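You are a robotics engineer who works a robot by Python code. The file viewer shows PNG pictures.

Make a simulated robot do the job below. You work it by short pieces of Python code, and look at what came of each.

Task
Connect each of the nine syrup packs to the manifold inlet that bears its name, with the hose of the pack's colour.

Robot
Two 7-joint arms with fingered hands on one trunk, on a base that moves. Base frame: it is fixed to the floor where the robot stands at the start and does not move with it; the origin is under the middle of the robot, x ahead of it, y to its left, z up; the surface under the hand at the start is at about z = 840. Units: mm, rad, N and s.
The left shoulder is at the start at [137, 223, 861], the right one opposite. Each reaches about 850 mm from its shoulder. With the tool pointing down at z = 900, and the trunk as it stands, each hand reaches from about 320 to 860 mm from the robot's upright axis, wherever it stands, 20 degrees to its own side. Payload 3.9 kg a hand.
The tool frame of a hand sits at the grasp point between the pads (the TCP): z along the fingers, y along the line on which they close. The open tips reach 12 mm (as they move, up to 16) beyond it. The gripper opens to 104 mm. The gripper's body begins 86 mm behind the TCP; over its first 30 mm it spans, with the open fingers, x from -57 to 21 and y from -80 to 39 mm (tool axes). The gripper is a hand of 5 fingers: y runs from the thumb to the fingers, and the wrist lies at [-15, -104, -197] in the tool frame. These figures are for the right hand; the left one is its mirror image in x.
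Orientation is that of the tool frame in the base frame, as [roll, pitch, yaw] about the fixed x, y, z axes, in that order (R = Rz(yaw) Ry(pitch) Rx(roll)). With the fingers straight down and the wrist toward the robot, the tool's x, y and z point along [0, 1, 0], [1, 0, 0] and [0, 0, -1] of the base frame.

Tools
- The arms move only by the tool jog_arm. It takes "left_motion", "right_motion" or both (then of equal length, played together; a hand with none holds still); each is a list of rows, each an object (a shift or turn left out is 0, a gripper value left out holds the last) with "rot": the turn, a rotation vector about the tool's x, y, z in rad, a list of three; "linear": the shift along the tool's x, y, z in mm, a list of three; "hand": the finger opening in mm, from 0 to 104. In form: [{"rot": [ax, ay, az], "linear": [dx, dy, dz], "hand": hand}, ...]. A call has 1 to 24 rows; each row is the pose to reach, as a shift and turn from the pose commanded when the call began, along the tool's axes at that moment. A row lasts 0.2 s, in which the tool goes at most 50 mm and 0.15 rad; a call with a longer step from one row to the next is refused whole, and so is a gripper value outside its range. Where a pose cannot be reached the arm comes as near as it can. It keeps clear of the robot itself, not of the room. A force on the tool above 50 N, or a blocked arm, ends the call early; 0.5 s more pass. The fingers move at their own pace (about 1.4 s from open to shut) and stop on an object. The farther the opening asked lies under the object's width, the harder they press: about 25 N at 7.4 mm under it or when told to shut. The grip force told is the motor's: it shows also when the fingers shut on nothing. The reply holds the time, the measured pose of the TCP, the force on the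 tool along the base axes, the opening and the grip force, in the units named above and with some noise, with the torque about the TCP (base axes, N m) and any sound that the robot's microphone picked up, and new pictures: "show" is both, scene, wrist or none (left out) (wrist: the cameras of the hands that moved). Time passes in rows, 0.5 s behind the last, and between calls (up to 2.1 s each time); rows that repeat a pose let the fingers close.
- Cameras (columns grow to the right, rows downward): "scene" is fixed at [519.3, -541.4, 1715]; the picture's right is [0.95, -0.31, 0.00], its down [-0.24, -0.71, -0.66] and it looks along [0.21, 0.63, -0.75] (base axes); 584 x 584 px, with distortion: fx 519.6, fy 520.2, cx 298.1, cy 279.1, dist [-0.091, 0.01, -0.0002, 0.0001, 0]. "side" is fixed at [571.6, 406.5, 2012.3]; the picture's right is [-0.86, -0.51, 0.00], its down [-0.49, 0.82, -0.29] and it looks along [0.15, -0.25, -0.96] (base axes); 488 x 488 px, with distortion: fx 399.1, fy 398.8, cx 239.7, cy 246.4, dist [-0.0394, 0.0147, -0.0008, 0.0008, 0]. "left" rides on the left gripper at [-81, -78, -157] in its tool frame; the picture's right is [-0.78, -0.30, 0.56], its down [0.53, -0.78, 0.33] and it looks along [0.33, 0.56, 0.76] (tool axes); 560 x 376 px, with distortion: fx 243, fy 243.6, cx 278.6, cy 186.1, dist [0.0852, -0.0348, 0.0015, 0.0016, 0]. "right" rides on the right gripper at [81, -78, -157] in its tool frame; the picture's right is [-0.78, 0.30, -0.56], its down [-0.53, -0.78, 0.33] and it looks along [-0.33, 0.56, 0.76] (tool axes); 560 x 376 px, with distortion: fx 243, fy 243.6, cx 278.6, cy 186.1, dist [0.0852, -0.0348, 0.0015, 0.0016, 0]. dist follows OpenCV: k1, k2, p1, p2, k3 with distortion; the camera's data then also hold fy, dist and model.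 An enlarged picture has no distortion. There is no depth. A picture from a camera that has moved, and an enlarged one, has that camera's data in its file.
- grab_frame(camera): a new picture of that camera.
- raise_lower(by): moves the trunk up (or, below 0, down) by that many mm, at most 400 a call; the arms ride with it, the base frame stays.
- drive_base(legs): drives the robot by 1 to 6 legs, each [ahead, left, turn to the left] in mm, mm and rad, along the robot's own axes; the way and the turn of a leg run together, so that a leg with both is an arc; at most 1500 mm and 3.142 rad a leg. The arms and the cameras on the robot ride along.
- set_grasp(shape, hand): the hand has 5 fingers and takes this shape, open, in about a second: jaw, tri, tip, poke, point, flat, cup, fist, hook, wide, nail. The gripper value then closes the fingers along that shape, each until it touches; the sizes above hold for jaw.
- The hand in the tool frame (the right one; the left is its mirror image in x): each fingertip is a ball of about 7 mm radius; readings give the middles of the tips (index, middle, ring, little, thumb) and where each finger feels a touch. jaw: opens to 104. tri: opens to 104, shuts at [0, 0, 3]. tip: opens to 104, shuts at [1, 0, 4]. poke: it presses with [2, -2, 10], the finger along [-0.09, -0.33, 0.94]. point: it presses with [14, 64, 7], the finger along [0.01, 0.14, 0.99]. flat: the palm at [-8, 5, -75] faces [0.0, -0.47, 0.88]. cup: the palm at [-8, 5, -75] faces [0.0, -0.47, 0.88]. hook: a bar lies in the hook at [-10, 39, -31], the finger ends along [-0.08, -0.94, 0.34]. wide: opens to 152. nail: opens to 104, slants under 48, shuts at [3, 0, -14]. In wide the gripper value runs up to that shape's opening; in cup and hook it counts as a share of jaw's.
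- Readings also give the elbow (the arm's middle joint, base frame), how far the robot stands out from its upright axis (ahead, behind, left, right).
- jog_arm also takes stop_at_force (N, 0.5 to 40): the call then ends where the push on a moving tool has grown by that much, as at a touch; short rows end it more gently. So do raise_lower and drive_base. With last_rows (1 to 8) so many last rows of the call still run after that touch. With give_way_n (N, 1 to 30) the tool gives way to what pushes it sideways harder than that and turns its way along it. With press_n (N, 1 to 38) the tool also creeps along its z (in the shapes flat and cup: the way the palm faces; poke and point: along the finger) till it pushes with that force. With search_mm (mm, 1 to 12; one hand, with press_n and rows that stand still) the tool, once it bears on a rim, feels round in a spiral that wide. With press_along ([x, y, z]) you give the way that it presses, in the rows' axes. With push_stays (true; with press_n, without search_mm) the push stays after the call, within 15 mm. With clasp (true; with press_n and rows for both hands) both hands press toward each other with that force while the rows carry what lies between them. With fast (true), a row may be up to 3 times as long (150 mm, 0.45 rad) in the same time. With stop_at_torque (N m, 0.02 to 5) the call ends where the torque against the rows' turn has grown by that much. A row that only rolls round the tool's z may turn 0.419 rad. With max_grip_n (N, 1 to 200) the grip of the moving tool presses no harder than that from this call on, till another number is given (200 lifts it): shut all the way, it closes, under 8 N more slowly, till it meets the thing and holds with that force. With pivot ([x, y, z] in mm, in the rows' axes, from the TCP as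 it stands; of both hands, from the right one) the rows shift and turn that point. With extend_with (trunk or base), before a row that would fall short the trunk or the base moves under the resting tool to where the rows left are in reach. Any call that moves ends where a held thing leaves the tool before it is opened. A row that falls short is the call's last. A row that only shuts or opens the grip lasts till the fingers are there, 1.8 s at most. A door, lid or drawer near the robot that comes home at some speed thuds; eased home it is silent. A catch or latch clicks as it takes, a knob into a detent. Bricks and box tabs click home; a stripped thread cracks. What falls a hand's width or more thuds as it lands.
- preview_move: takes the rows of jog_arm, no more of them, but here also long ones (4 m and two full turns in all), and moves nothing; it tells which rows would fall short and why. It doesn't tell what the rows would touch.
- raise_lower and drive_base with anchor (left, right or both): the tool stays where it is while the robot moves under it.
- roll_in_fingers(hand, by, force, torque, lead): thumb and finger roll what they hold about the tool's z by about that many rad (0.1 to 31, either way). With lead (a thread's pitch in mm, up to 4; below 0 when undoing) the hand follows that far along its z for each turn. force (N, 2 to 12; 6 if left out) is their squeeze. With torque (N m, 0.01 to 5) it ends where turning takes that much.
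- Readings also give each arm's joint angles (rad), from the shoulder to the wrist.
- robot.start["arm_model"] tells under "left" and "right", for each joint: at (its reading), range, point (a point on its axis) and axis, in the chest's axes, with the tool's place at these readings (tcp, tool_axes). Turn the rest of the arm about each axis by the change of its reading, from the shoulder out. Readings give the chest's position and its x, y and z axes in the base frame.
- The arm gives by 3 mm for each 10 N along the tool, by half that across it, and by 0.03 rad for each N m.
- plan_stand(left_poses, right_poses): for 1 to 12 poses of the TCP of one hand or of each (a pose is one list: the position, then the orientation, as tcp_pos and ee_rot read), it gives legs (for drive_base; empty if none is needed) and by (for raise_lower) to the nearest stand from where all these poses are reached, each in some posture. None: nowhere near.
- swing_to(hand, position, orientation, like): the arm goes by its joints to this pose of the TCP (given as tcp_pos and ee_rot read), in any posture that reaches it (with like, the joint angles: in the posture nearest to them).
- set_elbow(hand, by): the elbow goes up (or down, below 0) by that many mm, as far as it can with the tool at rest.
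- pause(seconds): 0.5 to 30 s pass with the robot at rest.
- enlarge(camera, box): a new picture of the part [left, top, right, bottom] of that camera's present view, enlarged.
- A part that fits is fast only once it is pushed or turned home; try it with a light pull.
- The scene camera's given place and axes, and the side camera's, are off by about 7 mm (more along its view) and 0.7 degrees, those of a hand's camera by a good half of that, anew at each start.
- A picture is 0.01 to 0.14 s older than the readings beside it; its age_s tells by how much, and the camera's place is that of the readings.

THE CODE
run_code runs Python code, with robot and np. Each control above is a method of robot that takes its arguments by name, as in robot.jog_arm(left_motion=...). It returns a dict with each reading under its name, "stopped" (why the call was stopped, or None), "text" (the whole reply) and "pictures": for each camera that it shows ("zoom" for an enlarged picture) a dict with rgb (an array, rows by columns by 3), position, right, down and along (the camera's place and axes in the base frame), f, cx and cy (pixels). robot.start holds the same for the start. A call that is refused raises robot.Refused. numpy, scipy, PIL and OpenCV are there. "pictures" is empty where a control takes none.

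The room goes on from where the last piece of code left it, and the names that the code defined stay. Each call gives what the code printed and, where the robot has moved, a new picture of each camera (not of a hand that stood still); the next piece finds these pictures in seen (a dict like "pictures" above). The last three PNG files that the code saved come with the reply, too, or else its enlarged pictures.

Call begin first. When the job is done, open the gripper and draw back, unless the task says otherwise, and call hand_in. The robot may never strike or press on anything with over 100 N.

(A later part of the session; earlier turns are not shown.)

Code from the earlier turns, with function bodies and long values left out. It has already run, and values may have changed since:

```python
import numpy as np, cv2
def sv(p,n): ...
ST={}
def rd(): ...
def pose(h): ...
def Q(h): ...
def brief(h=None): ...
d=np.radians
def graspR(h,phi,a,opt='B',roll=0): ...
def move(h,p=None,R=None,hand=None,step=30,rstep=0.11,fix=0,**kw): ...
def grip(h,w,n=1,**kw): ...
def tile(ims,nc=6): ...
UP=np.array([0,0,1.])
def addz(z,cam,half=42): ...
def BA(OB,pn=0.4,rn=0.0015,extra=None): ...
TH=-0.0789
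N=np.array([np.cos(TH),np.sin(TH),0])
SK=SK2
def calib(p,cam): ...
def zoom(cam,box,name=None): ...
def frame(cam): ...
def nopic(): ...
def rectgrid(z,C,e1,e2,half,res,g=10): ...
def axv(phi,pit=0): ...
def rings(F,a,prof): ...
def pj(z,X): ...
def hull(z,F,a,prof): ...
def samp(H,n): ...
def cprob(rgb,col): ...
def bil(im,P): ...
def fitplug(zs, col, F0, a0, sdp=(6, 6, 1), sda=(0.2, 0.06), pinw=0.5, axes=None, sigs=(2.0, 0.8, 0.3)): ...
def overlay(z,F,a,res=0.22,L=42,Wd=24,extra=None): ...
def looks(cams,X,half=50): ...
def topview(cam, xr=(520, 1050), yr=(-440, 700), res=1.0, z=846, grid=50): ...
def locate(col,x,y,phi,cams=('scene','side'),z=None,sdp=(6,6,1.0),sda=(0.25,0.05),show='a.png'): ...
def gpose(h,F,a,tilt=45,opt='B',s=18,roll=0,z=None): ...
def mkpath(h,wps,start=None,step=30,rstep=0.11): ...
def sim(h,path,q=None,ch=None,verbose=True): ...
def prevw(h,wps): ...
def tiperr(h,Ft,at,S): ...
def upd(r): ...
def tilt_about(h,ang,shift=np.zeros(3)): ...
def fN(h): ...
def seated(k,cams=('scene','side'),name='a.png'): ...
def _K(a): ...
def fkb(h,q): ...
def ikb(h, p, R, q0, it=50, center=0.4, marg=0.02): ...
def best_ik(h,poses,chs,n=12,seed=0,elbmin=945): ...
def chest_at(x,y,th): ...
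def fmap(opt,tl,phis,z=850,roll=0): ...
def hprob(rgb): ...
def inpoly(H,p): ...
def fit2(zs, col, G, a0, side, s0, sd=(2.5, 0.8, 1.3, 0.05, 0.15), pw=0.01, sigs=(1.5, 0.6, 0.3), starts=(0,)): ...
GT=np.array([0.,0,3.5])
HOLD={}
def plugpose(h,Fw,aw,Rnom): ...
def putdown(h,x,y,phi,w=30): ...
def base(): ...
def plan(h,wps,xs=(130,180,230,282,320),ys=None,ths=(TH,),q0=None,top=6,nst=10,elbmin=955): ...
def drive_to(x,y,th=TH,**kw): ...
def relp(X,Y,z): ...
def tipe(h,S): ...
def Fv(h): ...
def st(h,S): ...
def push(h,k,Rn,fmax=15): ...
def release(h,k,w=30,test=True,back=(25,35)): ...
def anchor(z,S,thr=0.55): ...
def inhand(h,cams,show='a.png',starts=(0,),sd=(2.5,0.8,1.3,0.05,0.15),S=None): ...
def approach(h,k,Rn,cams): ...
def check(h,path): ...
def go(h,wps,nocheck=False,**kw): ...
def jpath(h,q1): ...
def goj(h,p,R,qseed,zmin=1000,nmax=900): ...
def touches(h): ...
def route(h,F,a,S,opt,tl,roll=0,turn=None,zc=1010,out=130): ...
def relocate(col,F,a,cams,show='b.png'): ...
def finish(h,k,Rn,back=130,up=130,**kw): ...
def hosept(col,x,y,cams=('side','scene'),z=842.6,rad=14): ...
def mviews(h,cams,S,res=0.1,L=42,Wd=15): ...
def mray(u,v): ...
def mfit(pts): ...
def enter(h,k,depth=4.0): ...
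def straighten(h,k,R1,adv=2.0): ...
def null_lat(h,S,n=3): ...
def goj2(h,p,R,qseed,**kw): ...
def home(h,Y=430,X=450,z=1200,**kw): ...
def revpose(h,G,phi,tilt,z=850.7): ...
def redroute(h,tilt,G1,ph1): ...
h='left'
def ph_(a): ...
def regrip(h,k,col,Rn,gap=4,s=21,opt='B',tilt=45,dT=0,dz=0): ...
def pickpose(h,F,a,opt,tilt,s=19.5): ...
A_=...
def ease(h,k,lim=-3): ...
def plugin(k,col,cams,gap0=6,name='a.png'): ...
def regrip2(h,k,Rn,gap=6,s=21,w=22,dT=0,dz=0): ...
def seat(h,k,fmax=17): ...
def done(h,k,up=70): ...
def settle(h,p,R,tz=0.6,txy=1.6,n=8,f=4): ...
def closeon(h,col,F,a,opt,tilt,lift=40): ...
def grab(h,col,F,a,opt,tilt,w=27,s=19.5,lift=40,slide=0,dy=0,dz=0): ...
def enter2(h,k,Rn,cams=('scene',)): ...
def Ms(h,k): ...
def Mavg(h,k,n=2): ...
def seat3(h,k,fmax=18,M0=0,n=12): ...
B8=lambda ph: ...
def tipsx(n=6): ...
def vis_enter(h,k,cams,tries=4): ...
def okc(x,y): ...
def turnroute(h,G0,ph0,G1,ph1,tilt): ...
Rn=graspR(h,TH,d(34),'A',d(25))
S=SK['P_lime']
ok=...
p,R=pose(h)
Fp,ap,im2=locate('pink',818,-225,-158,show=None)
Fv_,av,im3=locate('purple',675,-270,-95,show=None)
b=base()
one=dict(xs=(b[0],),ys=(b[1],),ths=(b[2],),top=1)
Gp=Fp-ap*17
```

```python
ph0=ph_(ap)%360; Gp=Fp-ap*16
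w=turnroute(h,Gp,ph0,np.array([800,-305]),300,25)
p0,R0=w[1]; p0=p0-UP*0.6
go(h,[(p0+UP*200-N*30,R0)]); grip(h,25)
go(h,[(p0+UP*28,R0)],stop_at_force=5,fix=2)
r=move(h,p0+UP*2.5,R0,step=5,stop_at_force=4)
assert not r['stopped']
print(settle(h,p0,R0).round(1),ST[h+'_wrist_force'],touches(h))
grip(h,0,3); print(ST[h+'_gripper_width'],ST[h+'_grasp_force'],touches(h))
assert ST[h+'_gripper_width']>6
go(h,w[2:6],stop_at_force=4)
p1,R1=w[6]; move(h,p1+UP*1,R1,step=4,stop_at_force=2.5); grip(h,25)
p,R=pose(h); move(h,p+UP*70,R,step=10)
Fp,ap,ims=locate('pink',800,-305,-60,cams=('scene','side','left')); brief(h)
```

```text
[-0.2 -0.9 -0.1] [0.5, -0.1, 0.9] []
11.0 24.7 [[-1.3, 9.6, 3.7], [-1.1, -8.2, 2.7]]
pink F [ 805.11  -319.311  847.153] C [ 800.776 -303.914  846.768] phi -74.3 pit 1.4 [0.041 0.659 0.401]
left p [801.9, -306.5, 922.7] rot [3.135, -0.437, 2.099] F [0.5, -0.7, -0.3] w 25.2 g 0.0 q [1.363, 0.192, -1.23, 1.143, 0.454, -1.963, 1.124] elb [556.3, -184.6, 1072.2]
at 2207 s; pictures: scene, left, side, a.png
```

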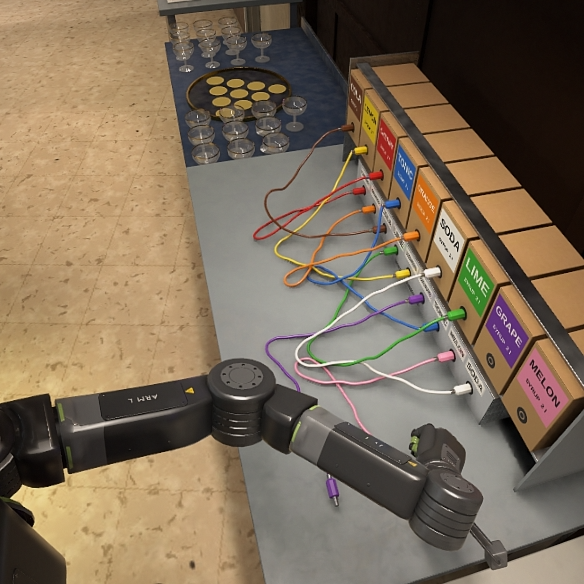

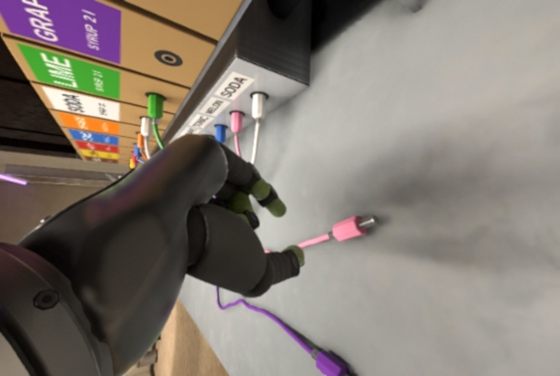

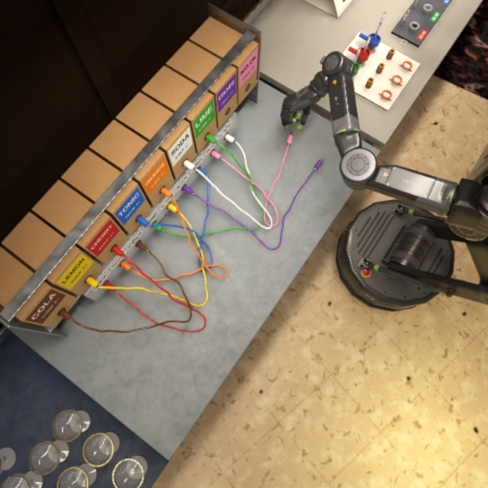

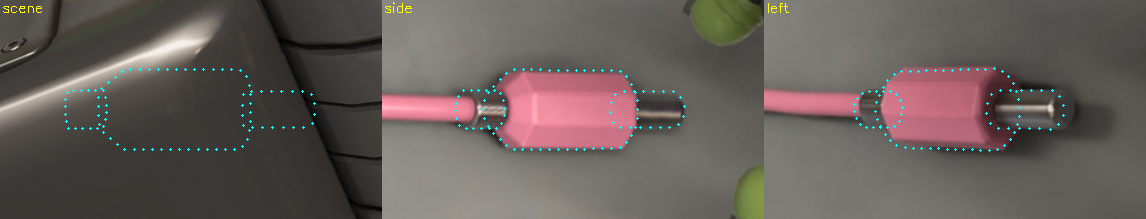

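```python
go(h,[((780,-290,940),graspR(h,d(70),d(25))),((740,-230,1020),graspR(h,d(20),d(35))),((660,-100,1120),graspR(h,d(-4),d(45)))])
Fp,ap,ims=locate('pink',801,-304,-74)
b=base(); one=dict(xs=(b[0],),ys=(b[1],),ths=(b[2],),top=1)
YR=np.arange(-600,-199,50)
print('B'); plan(h,route(h,Fp,ap,SK['P_melon'],'B',47),ys=YR,xs=(200,),top=3,nst=20)
print('A'); plan(h,route(h,Fp,ap,SK['P_melon'],'A',36,25),ys=YR,xs=(170,200,),top=3,nst=20)
print(Q(h))
```

```text
pink F [ 804.537 -318.308  848.954] C [ 800.375 -302.862  848.645] phi -74.9 pit 1.1 [0.636 0.761]
B
[ 200.   -350.     -0.08] m 0.21 [ 1.57  0.3  -1.69  0.49 -0.52  1.72  0.25] -> [ 1.74  0.42 -1.71  0.94 -1.01  0.6   1.56]
[ 200.   -400.     -0.08] m 0.12 [ 1.59  0.36 -1.83  0.47 -0.42  1.78  0.17] -> [ 1.74  0.52 -1.71  0.97 -0.94  0.64  1.46]
[ 200.   -300.     -0.08] m -0.00 [ 1.58  0.19 -1.76  0.44 -0.45  1.67  0.27] -> [ 1.75  0.3  -1.75  0.88 -1.03  0.57  1.64]
[ 196.2  -422.     -0.07] m -0.06 [ 1.52  0.31 -1.42  0.3  -0.8   1.92  0.16] -> [ 1.7   0.53 -1.62  0.93 -0.97  0.7   1.41]
A
[ 170.   -450.     -0.08] m 0.48 [ 1.69  0.93 -1.82  1.67 -2.15  0.61 -1.49] -> [ 1.77  0.22 -1.7   0.62 -1.89  1.27 -0.77]
[ 200.   -500.     -0.08] m 0.46 [ 1.76  1.09 -1.91  1.77 -2.1   0.55 -1.56] -> [ 1.8   0.46 -1.71  0.97 -1.92  1.3  -0.67]
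[ 170.   -500.     -0.08] m 0.49 [ 1.67  1.03 -1.79  1.64 -2.01  0.56 -1.7 ] -> [ 1.77  0.33 -1.67  0.69 -1.91  1.26 -0.82]
[ 196.2  -422.     -0.07] m 0.42 [ 1.66  0.91 -1.78  1.79 -2.27  0.7  -1.34] -> [ 1.8   0.25 -1.73  0.83 -1.9   1.32 -0.61]
[ 1.358  1.576 -0.904  1.936  2.122 -1.047 -1.487]
at 2214 s; pictures: scene, left, side, a.png
```

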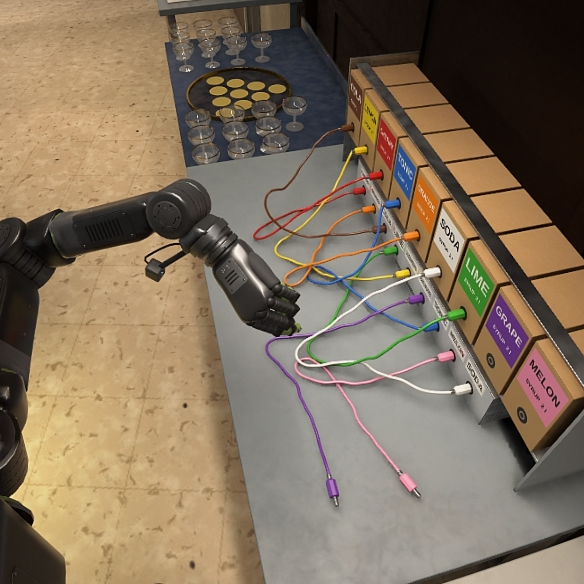

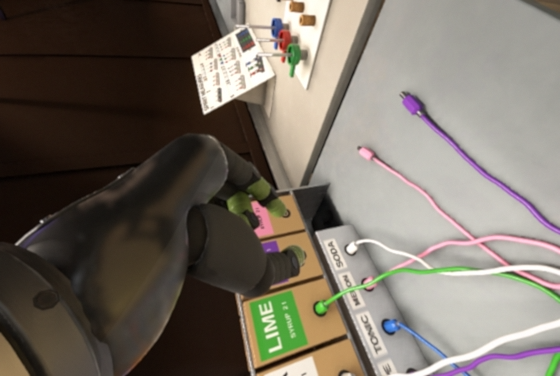

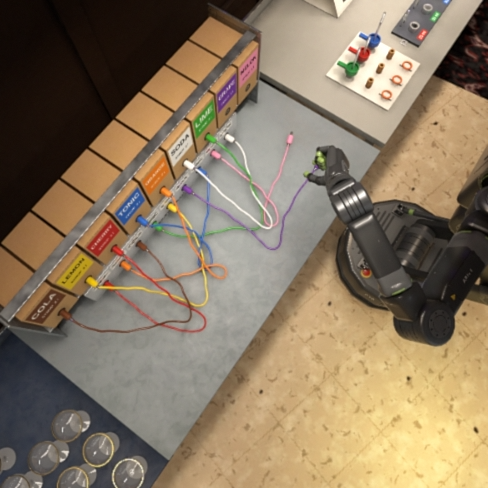

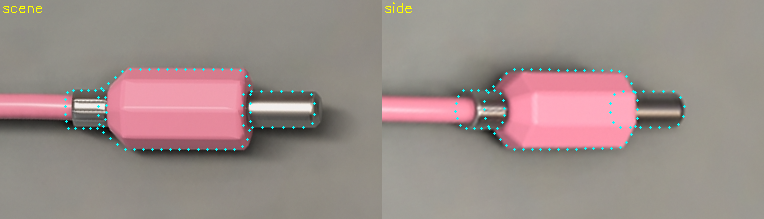

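```python
Fp=np.array([804.7,-318.9,847.8]); ap=axv(d(-74.9))
qs=np.array([1.5,0.91,-1.5,1.79,1.1,-0.7,1.5])
plan(h,route(h,Fp,ap,SK['P_melon'],'A',37,25),q0=qs,**one)
pg,Rg=pickpose(h,Fp,ap,'A',37,19.5)
goj2(h,pg+UP*220-N*30,Rg,qs)
go(h,[(pg+UP*45,Rg)],stop_at_force=5,fix=1)
F2,a2=relocate('pink',Fp,ap,('left','scene','side')); brief(h)
ok=grab(h,'pink',Fp,ap,'A',37,w=25,s=19,lift=35,dz=-0.6)
if ok: ims=inhand(h,('left','scene','side')); tipsx(3)
```

```text
[ 196.2  -422.     -0.07] m 0.17 [ 1.38  0.92 -1.42  1.79  0.85 -0.81  1.64] -> [ 1.67  0.26 -1.42  0.85  0.96 -1.43  2.5 ]
jpath min z 1064 max N 711
left q [ 1.45  1.28 -1.06  1.92  1.61 -1.07  0.04]
jpath min z 1062 max N 790
left q [ 1.45  0.94 -1.11  1.89  1.08 -1.16  1.51]
pink moved [ 0.6 -0.3 -1.1] C [ 801.2 -303.7  846.7] phi -78.7 pit -3.6 [ 0.    0.02 -0.16]
left p [797.8, -298.5, 898.7] rot [-3.142, 0.64, 1.83] F [0.1, -0.5, -0.7] w 25.2 g 0.1 q [1.147, 0.883, -1.241, 1.74, 0.77, -0.815, 1.566] elb [457.8, 19.8, 1055.4]
at grasp [-1.3 -0.2 -0.1] [0.0, -0.7, 0.7] []
closed w 8.8 g 25.0 F [0.7, 0.2, -0.5] [[-0.7, 7.0, 4.6], [0.3, -9.2, 3.7]]
lifted w 8.8 g 24.7 F [0.1, -0.4, -0.2] [[-0.6, 7.6, 3.8], [-0.4, -9.8, 2.5]]
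inhand s 21.5 off [ 1.2 -1.5  1.4] tilt 39.1 yaw -2.2 tip [-27.1  -2.9  27.9] [ 0.18 -0.18  0.15]
[[ -1.3  -1.3  -1.3]
 [ -0.5  -0.5  -0.5]
 [ 11.3  11.3  11.3]
 [-14.4 -14.4 -14.4]
 [  8.8   8.8   8.8]
 [ 25.3  24.6  25.6]]
at 2241 s; pictures: scene, left, side, b.png, a.png
```

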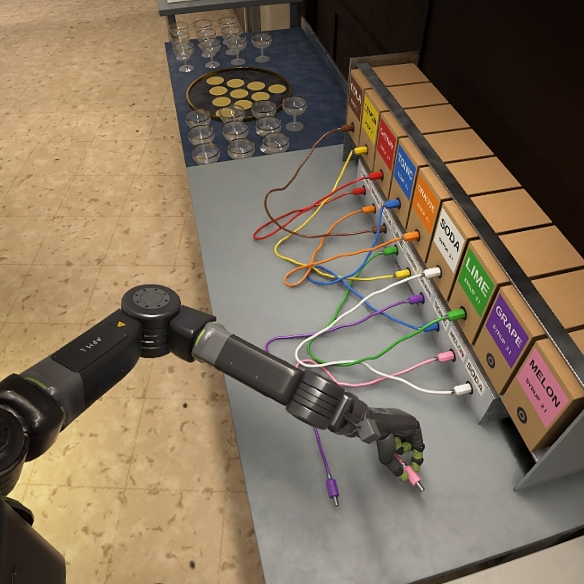

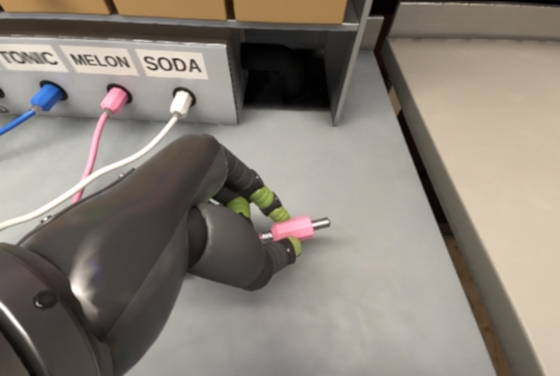

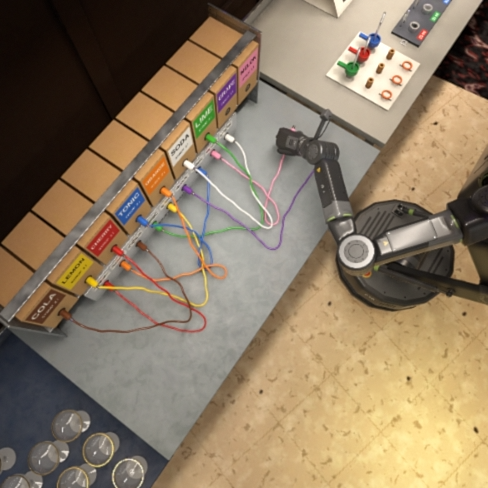

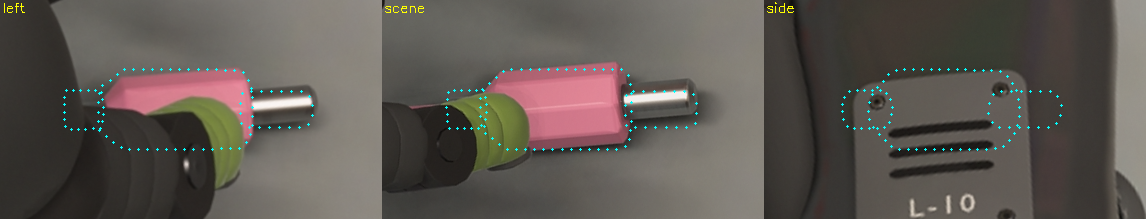

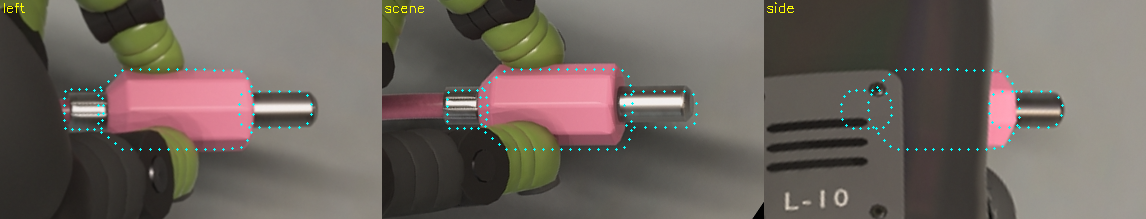

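```python
go(h,[((805,-355,890),A_(-70,0,37))],stop_at_force=3)
go(h,[((825,-340,955),A_(-38,13,37)),((850,-305,1000),A_(-4.5,25,36))],stop_at_force=3)
ims=inhand(h,('left','scene','side'),starts=(-0.2,-0.1,0,0.1,0.2),sd=(3,1.5,2,0.08,0.3),show='b.png')
Rn=graspR(h,TH,d(35),'A',d(25))
ims=approach(h,'P_melon',Rn,('left','scene','side')); brief(h)
```

```text
inhand s 19.8 off [ 1.8 -0.2  2.6] tilt 33.6 yaw -8.5 tip [-26.8  -5.4  25.2] [-0.16  0.31  0.18]
anchor [('left', 1.8), ('scene', 0.1), ('side', 0.3)]
inhand s 20.3 off [1.1 0.1 2.3] tilt 25.7 yaw -0.8 tip [-30.7  -0.4  21.2] [0.21 0.25 0.11]
anchor [('left', 2.5), ('scene', 0.2), ('side', 0.4)]
inhand s 20.3 off [ 0.8 -0.4  1.8] tilt 23.1 yaw 0.8 tip [-31.7   0.1  19.2] [0.2  0.09 0.1 ]
  tip [-5.2  2.1  3.2] [2.6 1.7] F [-0.2  0.5 -0. ] w 9.0 g 25.3 
left p [929.0, -304.3, 1001.0] rot [-2.66, 0.397, -3.005] F [0.2, 0.9, -0.2] w 9.0 g 25.3 q [1.52, 0.178, -0.977, 0.73, 0.682, -1.632, 2.196] elb [565.5, -188.9, 1125.9]
at 2262 s; pictures: scene, left, side, b.png, a.png
```

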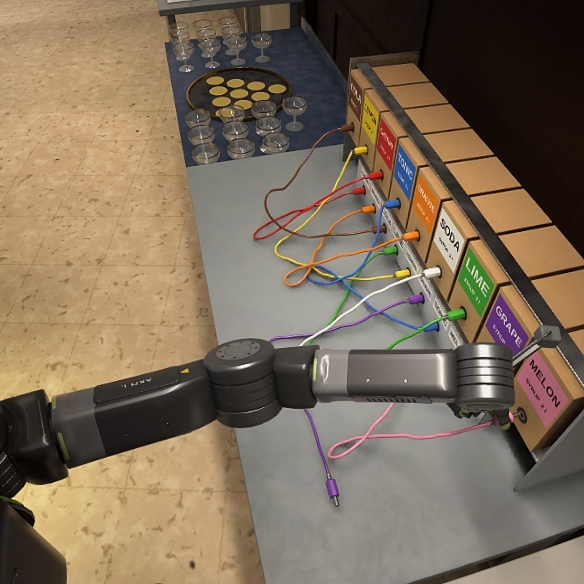

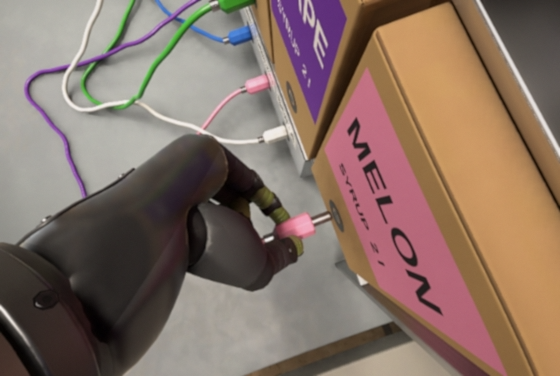

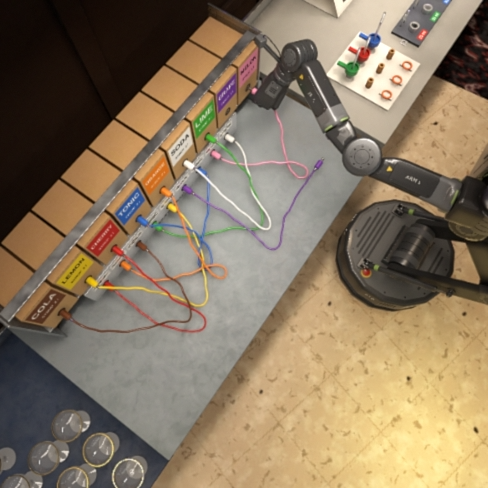

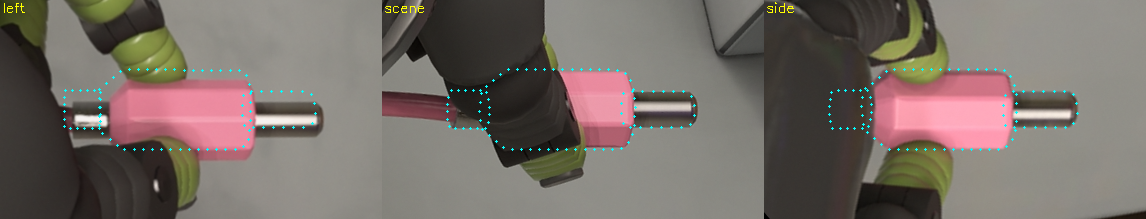

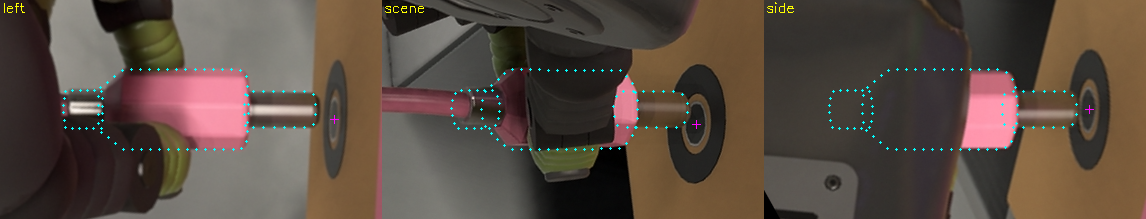

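```python
S=SK['P_melon']
move(h,*plugpose(h,S-N*20,N,Rn),stop_at_force=4); rd()
ok=vis_enter(h,'P_melon',('left','scene','side'),tries=2)
if ok: ok=seat3(h,'P_melon',fmax=16,n=11)
```

```text
anchor [('left', 1.9), ('scene', 0.3), ('side', 0.4)]
inhand s 19.5 off [ 1.  -0.2  2.6] tilt 21.3 yaw -2.5 tip [-31.1  -1.7  18.6] [0.16 0.11 0.12]
  tip [-4.4 -1.5  2.8] [-1.8  3.3] F [-0.4  0.  -0.4] w 9.0 g 24.8 
anchor [('left', 1.5), ('scene', 0.2), ('side', 0.2)]
inhand s 19.7 off [ 0.5 -0.3  1.4] tilt 20.4 yaw -3.4 tip [-31.9  -2.4  16.9] [0.13 0.09 0.11]
  tip [-3.4 -0.4  0.8] [-2.2  4.5] F [-0.1 -0.2 -0.6] w 9.0 g 24.8 
STOP stopped in row 8 (left hand): the force on the tool changed by as much as was asked; the commanded pose now lies on the row's line, as far along as the tool got
  tip [ 6.   0.9 -0.4] [-2.1  4.3] F [-4.4  1.6 -0.5] w 8.8 g 25.1 
  M [  1. -29.]  tip [7.6 0.3 1.1] [-2.2  4.3] F [-4.4  0.6 -0.3] w 8.9 g 24.6 
  M [  2. -29.]  tip [10.3  0.7  1.4] [-2.2  4.4] F [-9.5 -3.2  0.8] w 8.9 g 24.6 
  M [6. 7.]  tip [10.5  0.6  1.9] [-2.5  4. ] F [-14.8  -1.3  -1.2] w 8.8 g 24.6 
  M [ 5. 63.]  tip [11.9  0.5  2. ] [-2.4  4.3] F [-11.1   0.4  -0.1] w 8.9 g 25.0 
  M [ 3. 12.]  tip [12.4 -0.   1.9] [-2.5  4.1] F [-11.8   1.2   0.9] w 8.9 g 24.9 
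  M [17. -6.]  tip [15.7 -0.3  2.9] [-2.4  4.1] F [-9.4  1.3 -0.5] w 8.9 g 24.7 snap
  M [-12.  -6.]  tip [16.   0.1  3.2] [-2.5  4.3] F [-9.9 -1.3  0.1] w 8.9 g 25.3 
  M [-13.  48.]  tip [16.   0.2  3.2] [-2.5  4.3] F [-8.8 -1.3 -0.2] w 8.9 g 24.5 
  M [-8. 32.]  tip [15.5 -1.2  2.1] [-2.8  4.2] F [-10.2  -1.2   2.1] w 8.8 g 25.3 
  M [63. 59.]  tip [15.7 -1.1  2.1] [-2.8  4.2] F [-9.9 -1.7  1.8] w 8.8 g 24.7 
  M [66. 73.]  tip [15.7 -0.9  2.2] [-2.6  4.3] F [-8.8 -0.6  3.4] w 8.8 g 24.8 
snap True
at 2292 s; pictures: scene, left, side, a.png
```

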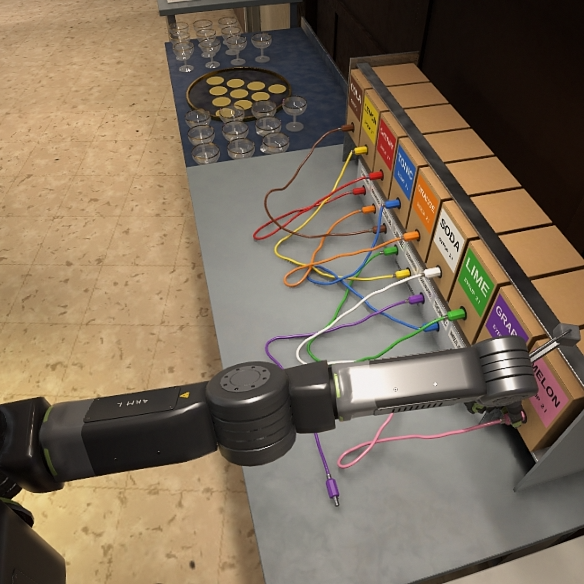

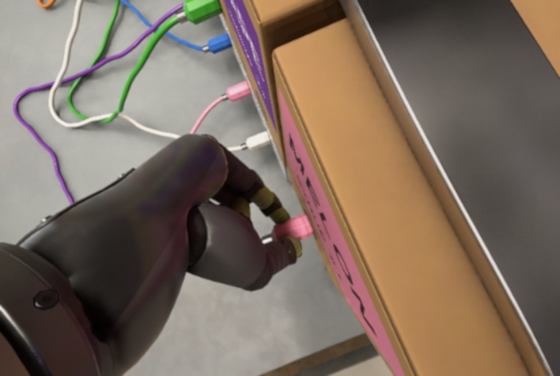

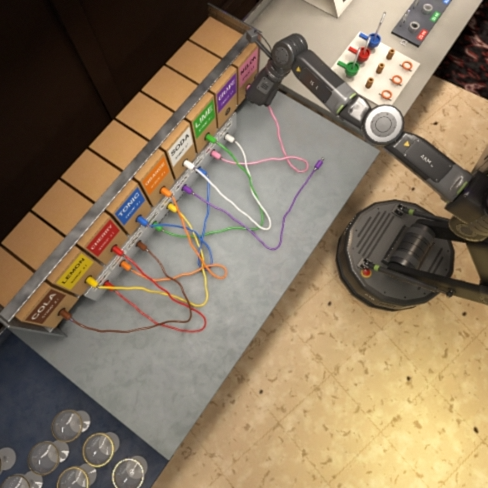

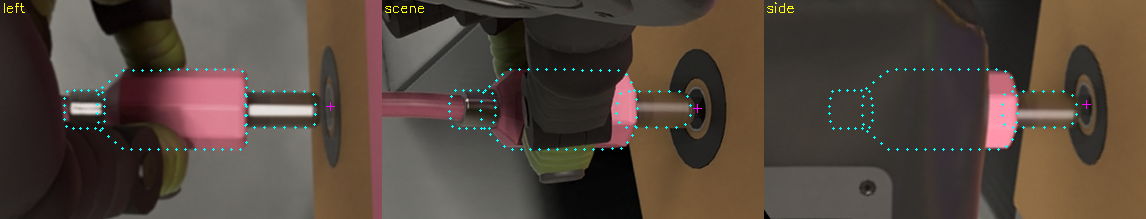

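```python
brief(h)
done(h,'P_melon')
p,R=pose(h); go(h,[((700,-130,1120),A_(-50,10,36))])
seated('P_melon',name='c.png')
sv(topview('scene',(540,1020),(-440,200),0.6),'b.png')
zs=looks(('scene','side','left'),np.array([676,-270,848.]),50)
Fv_,av,sc=fitplug(zs,'purple',np.array([675,-286,847.8]),axv(d(-95)),sdp=(4,4,0.7),sda=(0.2,0.02))
print(Fv_,ph_(av),sc)
sv(tile([overlay(z_,Fv_,av) for z_ in zs],4),'a.png')
plan(h,route(h,Fv_,av,SK['P_grape'],'A',37,25),q0=Q(h),**one); brief(h)
```

```text
left p [950.8, -306.1, 998.1] rot [-2.678, 0.371, -3.055] F [-8.8, 0.1, 3.4] w 8.8 g 24.8 q [1.67, -0.035, -1.04, 0.169, 0.756, -1.414, 1.955] elb [563.8, -257.2, 1173.4]
pull test
  tip [13.5 -0.   1.4] [-2.6  4.5] F [ 4.5 -0.2  1.3] w 8.9 g 25.3 
SHORT left [5.342 0.004]
SHORT left [5.029 0.008]
[ 674.673 -287.493  848.942] -95.32951650355899 [0.53  0.042 0.473]
[ 196.2  -422.     -0.07] m 0.34 [ 1.21  1.25 -1.28  2.07  1.25 -0.65  1.08] -> [ 1.65  0.46 -1.38  0.9   0.98 -1.38  2.35]
left p [701.2, -126.7, 1123.6] rot [-2.931, 0.622, 2.397] F [-0.3, 0.4, 0.1] w 28.7 g 0.0 q [1.627, 1.34, -1.091, 2.014, 1.319, -1.419, 1.695] elb [353.6, 104.7, 1161.4]
at 2305 s; pictures: scene, left, side, c.png, b.png, a.png
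```

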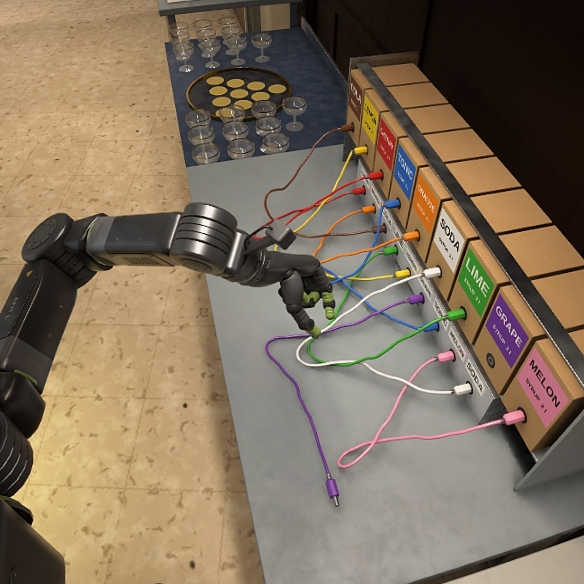

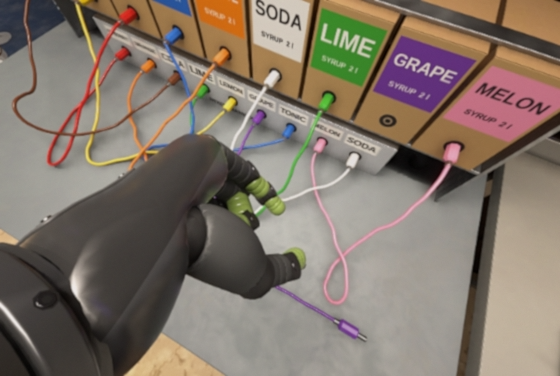

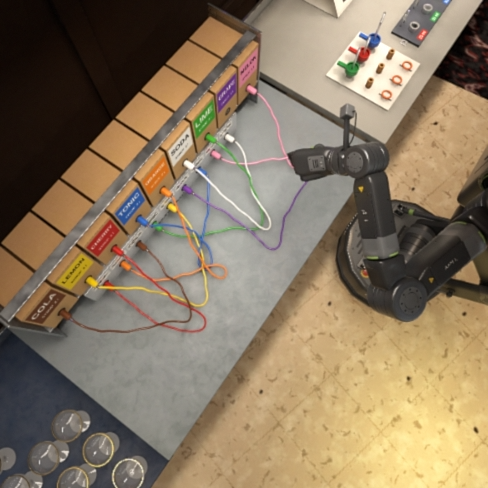

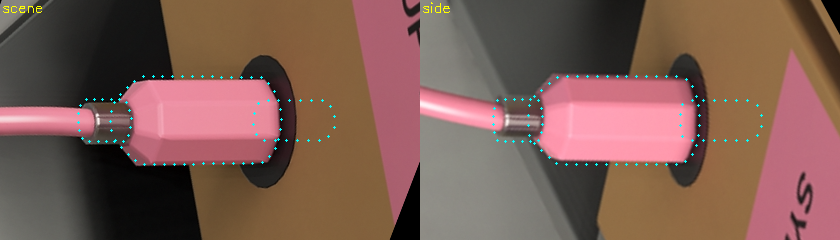

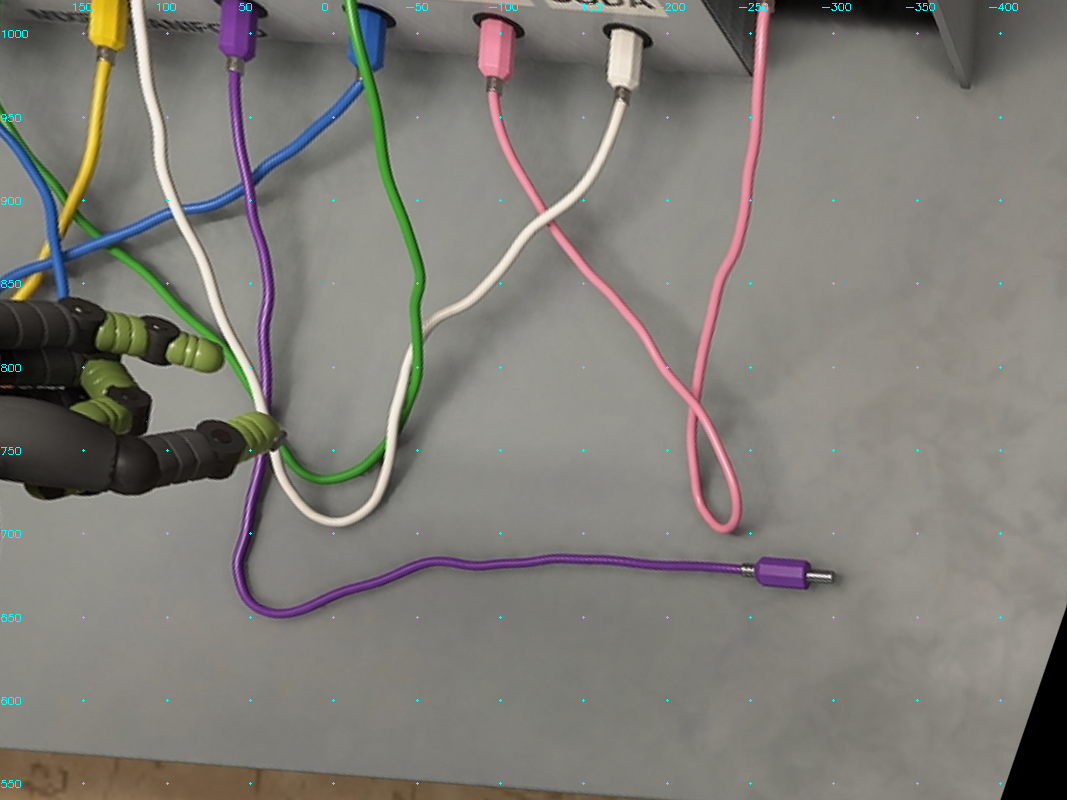

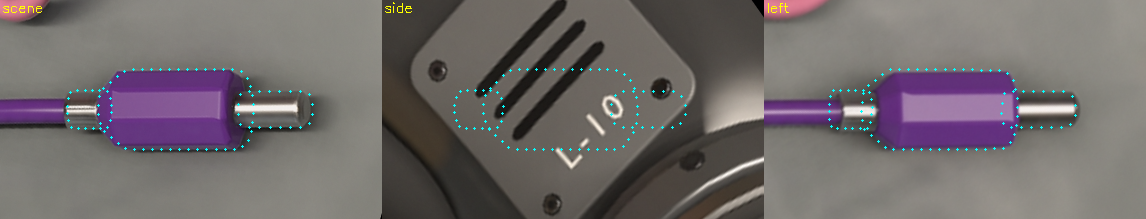

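```python
Fv_=np.array([674.6,-286.5,847.8]); av=axv(d(-95.3))
pg,Rg=pickpose(h,Fv_,av,'A',38,19.5)
go(h,[(pg+UP*150,Rg)]); grip(h,25)
go(h,[(pg+UP*45,Rg)],stop_at_force=5,fix=1)
ok=grab(h,'purple',Fv_,av,'A',38,w=25,s=19,lift=35,dz=-0.6)
if ok:
    ims=inhand(h,('left','scene','side'),show='b.png'); tipsx(3)
    go(h,[((740,-300,915),A_(-75,5,37)),((800,-255,975),A_(-40,15,37)),((855,-205,1003),A_(-4.5,25,36))],stop_at_force=3)
    ims=inhand(h,('left','scene','side'),starts=(-0.2,-0.1,0,0.1,0.2),sd=(3,1.5,2,0.08,0.3),show='b.png')
    ims=approach(h,'P_grape',Rn,('left','scene','side')); brief(h)
```

```text
at grasp [-0.5 -1.2  0.1] [0.4, 0.2, 0.3] []
closed w 8.3 g 25.0 F [0.0, -0.5, -0.4] [[-1.6, 7.1, 4.3], [-0.1, -9.2, 2.4]]
lifted w 8.3 g 25.3 F [0.3, -0.2, 0.1] [[-0.5, 6.6, 4.2], [0.2, -9.3, 2.7]]
inhand s 17.5 off [ 2.  -1.2  2.4] tilt 36.8 yaw -5.7 tip [-24.   -4.4  25.4] [0.32 0.03 0.1 ]
[[ -0.6  -0.6  -0.6]
 [  1.2   1.2   1.2]
 [ 10.8  10.8  10.8]
 [-14.1 -14.1 -14.1]
 [  8.3   8.3   8.3]
 [ 24.5  25.2  25.3]]
SHORT left [4.001 0.005]
inhand s 19.8 off [ 1.4 -0.8  2.2] tilt 32.7 yaw 0.7 tip [-27.9  -0.3  24.5] [-0.21  0.23  0.15]
anchor [('left', 2.0), ('scene', 0.2), ('side', 0.4)]
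inhand s 16.2 off [ 1.5 -1.6  1.4] tilt 39.0 yaw -8.2 tip [-22.5  -6.1  24.4] [ 0.08  0.21 -0.03]
anchor [('left', 3.1), ('scene', 0.2), ('side', 0.3)]
inhand s 14.9 off [ 2.  -2.   1.3] tilt 39.5 yaw -19.5 tip [-19.7 -12.2  22.7] [0.11 0.14 0.02]
  tip [-8.  -5.5  1.1] [-10.7   4.7] F [-0.2  0.2 -0.2] w 6.1 g 24.8 
left p [940.5, -199.2, 996.8] rot [-2.622, 0.551, -2.774] F [0.7, 0.1, 0.0] w 6.1 g 24.8 q [1.517, 0.447, -1.196, 0.955, 0.787, -1.524, 2.47] elb [549.6, -102.3, 1126.8]
at 2348 s; pictures: scene, left, side, b.png, a.png
```

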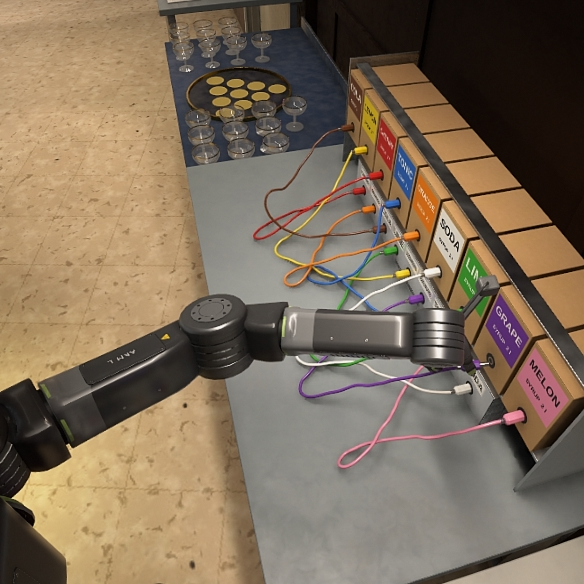

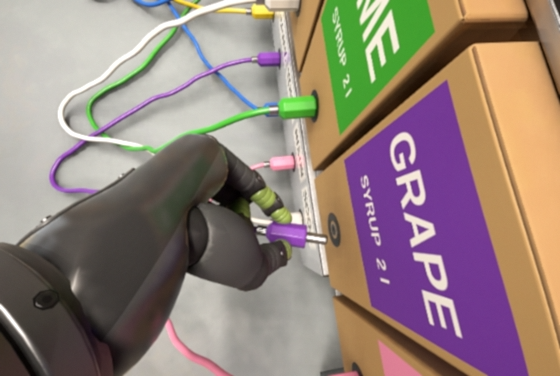

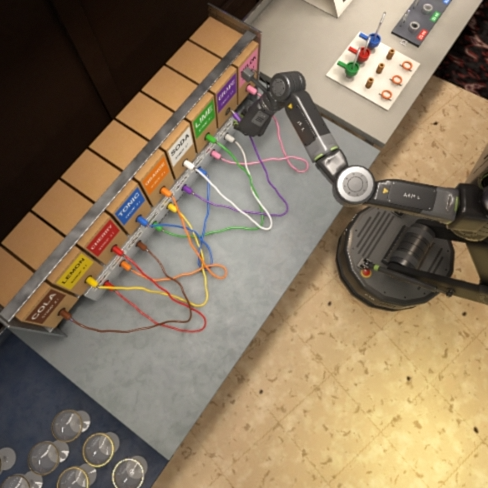

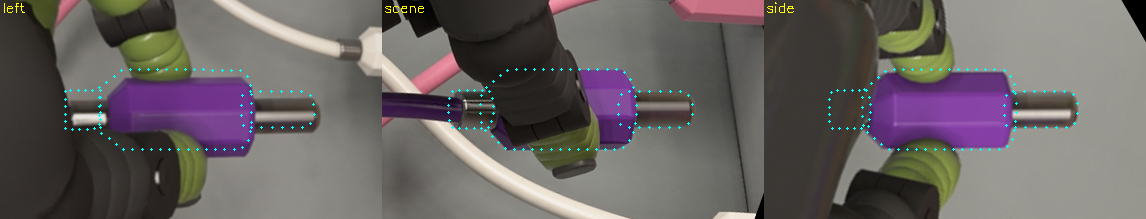

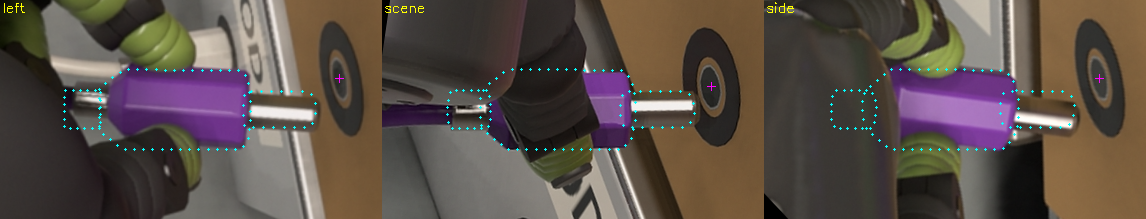

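```python
S=SK['P_grape']
grip(h,0,2,max_grip_n=17); tipsx(4)
ims=inhand(h,('left','scene','side'),sd=(2,1.5,1.5,0.3,0.1),S=S,show='b.png'); st(h,S)
ims=inhand(h,('left','scene','side'),sd=(2,1.5,1.5,0.3,0.1),S=S); st(h,S); print(touches(h))
```

```text
[[ -1.1  -1.1  -1.1  -1.1]
 [ -1.   -1.    0.4   0.4]
 [  9.5   9.5   9.5   9.5]
 [-15.8 -15.8 -15.7 -15.7]
 [  7.2   7.2   7.2   7.2]
 [ 17.   17.2  17.4  17. ]]
anchor [('left', 3.2), ('scene', 0.3), ('side', 0.2)]
inhand s 17.3 off [ 0.8 -1.   1.5] tilt 26.3 yaw -5.0 tip [-28.   -3.9  19.3] [0.2  0.15 0.11]
  tip [-4.9  5.8  4.4] [ 7.9 10.1] F [ 0.2  0.2 -0.6] w 7.2 g 16.8 
anchor [('left', 3.2), ('scene', 0.4), ('side', 0.3)]
inhand s 16.4 off [ 1.2 -1.2  1.8] tilt 26.6 yaw -11.7 tip [-26.3  -7.6  19. ] [0.23 0.14 0.11]
  tip [-5.8  1.9  5.1] [ 1.6 12.6] F [-0.1  0.6 -0.7] w 7.0 g 16.6 
[[0.1, 6.2, 3.8], [1.9, -10.6, 3.0]]
at 2353 s; pictures: scene, side, b.png, a.png
```

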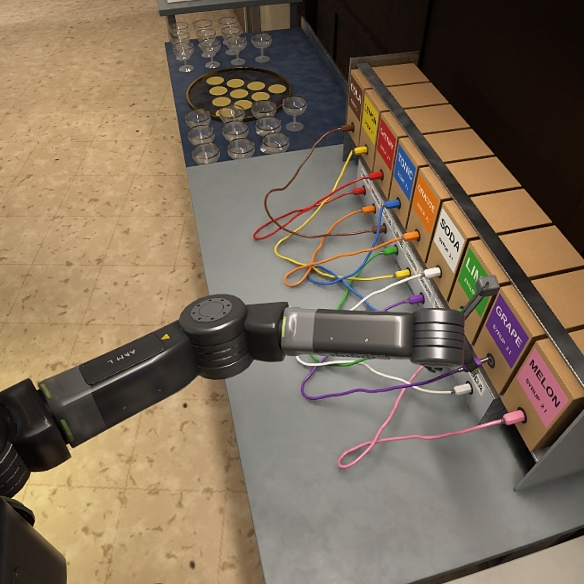

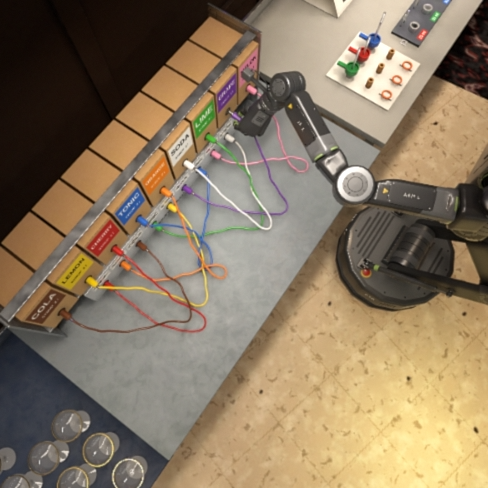

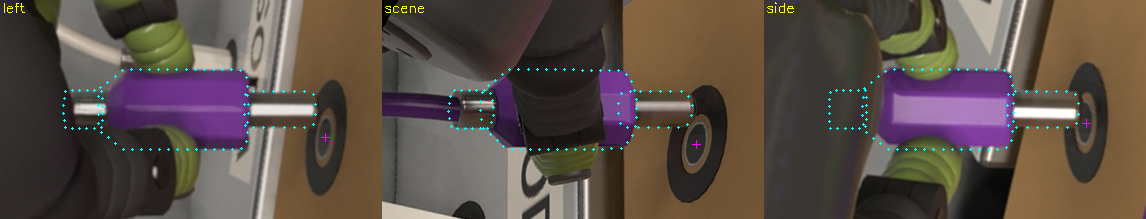

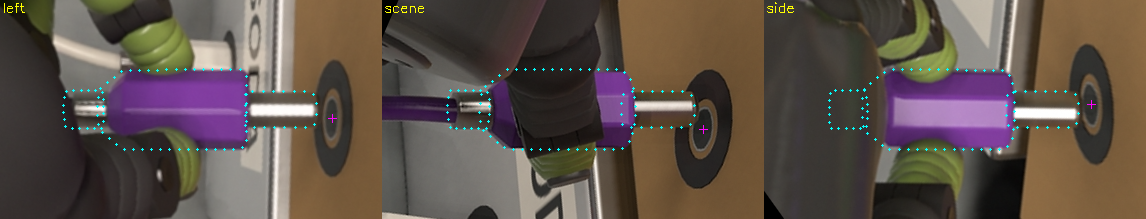

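```python
H=HOLD[h]; s_=(H['Ft']-GT)@H['at']; o_=H['Ft']-H['at']*s_
at=H['at'].copy(); at[1]=np.sin(d(-8)); at/=np.linalg.norm(at); H['at']=at; H['Ft']=o_+at*s_
move(h,*plugpose(h,S-N*22,N,Rn),step=3,rstep=0.04,stop_at_force=4); rd()
ok=vis_enter(h,'P_grape',('left','scene','side'),tries=2)
if ok: F2,a2=plugin('P_grape','purple',('scene','side','left'),gap0=8,name='b.png')
```

```text
anchor [('left', 1.8), ('scene', 0.4), ('side', 0.3)]
inhand s 17.9 off [ 0.2 -1.9  0.9] tilt 21.8 yaw 3.7 tip [-30.2   0.3  16.6] [0.24 0.12 0.11]
  tip [-2.5  6.9 -0.1] [12.7 -0.6] F [ 0.3  0.4 -0.1] w 6.2 g 17.0 
anchor [('left', None), ('scene', 0.1), ('side', 0.4)]
inhand s 18.2 off [ 0.4 -1.9  0.7] tilt 23.2 yaw -2.8 tip [-30.1  -3.6  17.3] [-0.01  0.13  0.14]
  tip [-4.6 -4.9  2.1] [6.2 0.8] F [ 0.2 -0.1 -0. ] w 6.1 g 17.3 
anchor [('left', None), ('scene', 0.3), ('side', 0.3)]
inhand s 19.2 off [ 1.4 -1.3  3. ] tilt 22.9 yaw -3.7 tip [-30.1  -3.5  19.8] [0.06 0.03 0.12]
  tip [-2.2 -0.7 -0.9] [5.4 1.4] F [-0.1  0.5 -0. ] w 6.3 g 17.0 
STOP stopped in row 7 (left hand): the force on the tool changed by as much as was asked; the commanded pose now lies on the row's line, as far along as the tool got
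  tip [ 1.7 -0.5 -2.3] [5.5 0.9] F [-3.4 -0.4 -0.9] w 6.4 g 17.3 
anchor [('left', None), ('scene', 0.4), ('side', 0.3)]
inhand s 17.7 off [ 1.7 -1.6  3.6] tilt 23.2 yaw -4.3 tip [-28.3  -4.1  20. ] [-0.01 -0.03  0.15]
anchor [('left', None), ('scene', 0.5), ('side', 0.3)]
inhand s 17.2 off [ 0.9 -1.6  2.2] tilt 19.0 yaw -4.6 tip [-29.4  -4.2  16.1] [0.01 0.04 0.14]
  tip [-4.3  1.7  3.6] [6.2 5. ] F [-0.2  0.3 -0.4] w 6.2 g 17.4 
anchor [('left', None), ('scene', 0.4), ('side', 0.2)]
inhand s 17.2 off [ 0.7 -2.2  1.3] tilt 22.8 yaw -2.7 tip [-29.   -3.7  17.2] [ 0.1  -0.02  0.08]
  tip [-3.3 -0.1 -3.1] [6.5 0.8] F [-0.2 -0.1  0.1] w 6.2 g 16.9 
anchor [('left', None), ('scene', 0.5), ('side', 0.2)]
inhand s 17.6 off [ 1.1 -2.1  2. ] tilt 25.4 yaw -4.5 tip [-28.2  -4.7  19.4] [-0.05  0.02  0.12]
  tip [-4.2 -0.9 -1.1] [ 3.7 -0.8] F [-0.3  0.5  0. ] w 6.2 g 17.2 
anchor [('left', 2.0), ('scene', 0.5), ('side', 0.2)]
inhand s 17.6 off [ 1.  -2.1  2.9] tilt 20.0 yaw 2.4 tip [-29.6  -0.7  17.6] [0.16 0.03 0.09]
  tip [-3.1  5.3  1.8] [12.2  1.2] F [ 0.3  0.5 -0.4] w 6.7 g 16.6 
STOP stopped in row 6 (left hand): the force on the tool changed by as much as was asked; the commanded pose now lies on the row's line, as far along as the tool got
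  tip [1.  2.4 1.9] [12.3  1.1] F [-4.8  0.8 -1.2] w 6.7 g 16.9 
anchor [('left', 1.0), ('scene', 0.4), ('side', 0.3)]
inhand s 17.3 off [ 0.4 -2.2  1. ] tilt 11.4 yaw -3.9 tip [-31.3  -4.4  10.9] [0.12 0.12 0.16]
at 2380 s; pictures: scene, left, side, a.png
```

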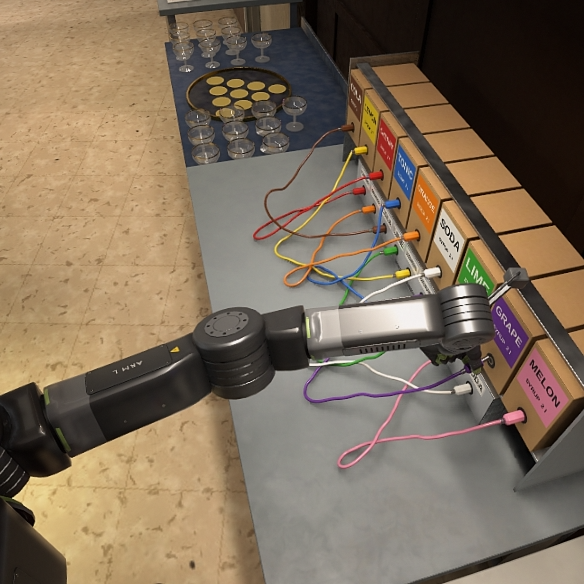

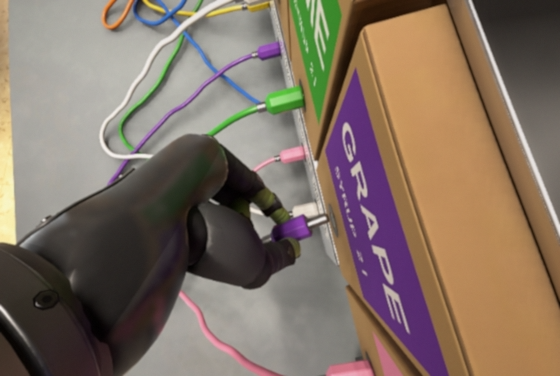

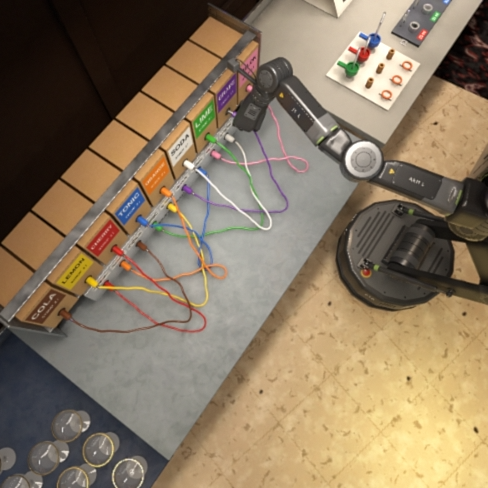

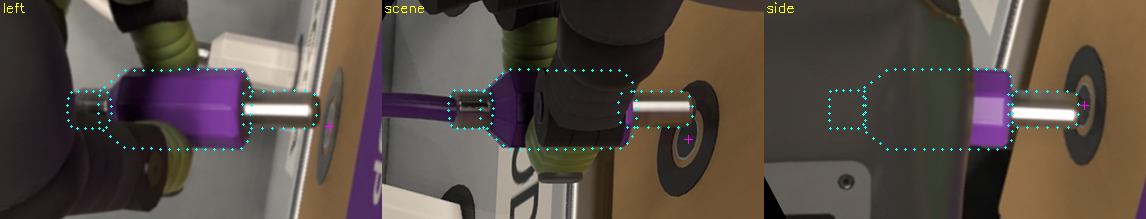

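```python
p,R=pose(h)
go(h,[(p-N*90,R),((790,-270,950),A_(-40,10,22)),((770,-312,895),A_(-68,0,18))],stop_at_force=4)
ims=inhand(h,('left','scene','side'),starts=(-0.4,-0.2,0,0.2,0.4),sd=(3,1.5,2,0.15,0.4),show='b.png')
putdown(h,770,-315,-68,w=25)
grip(h,25,1,max_grip_n=200)
zs=looks(('scene','side','left'),np.array([770,-315,848.]),50)
Fv_,av,sc=fitplug(zs,'purple',np.array([770,-315,847.8])+16*axv(d(-68)),axv(d(-68)),sdp=(6,6,0.7),sda=(0.3,0.02))
print(Fv_,ph_(av),sc)
sv(tile([overlay(z_,Fv_,av) for z_ in zs],4),'a.png')
```

```text
inhand s 19.7 off [ 1.5 -1.3  2. ] tilt 36.0 yaw 0.2 tip [-26.6  -1.1  25.9] [-0.07 -0.22 -0.1 ]
[ 768.284 -327.372  847.81 ] -82.56959201325368 [0.69  0.005 0.082]
at 2402 s; pictures: scene, left, side, b.png, a.png
```

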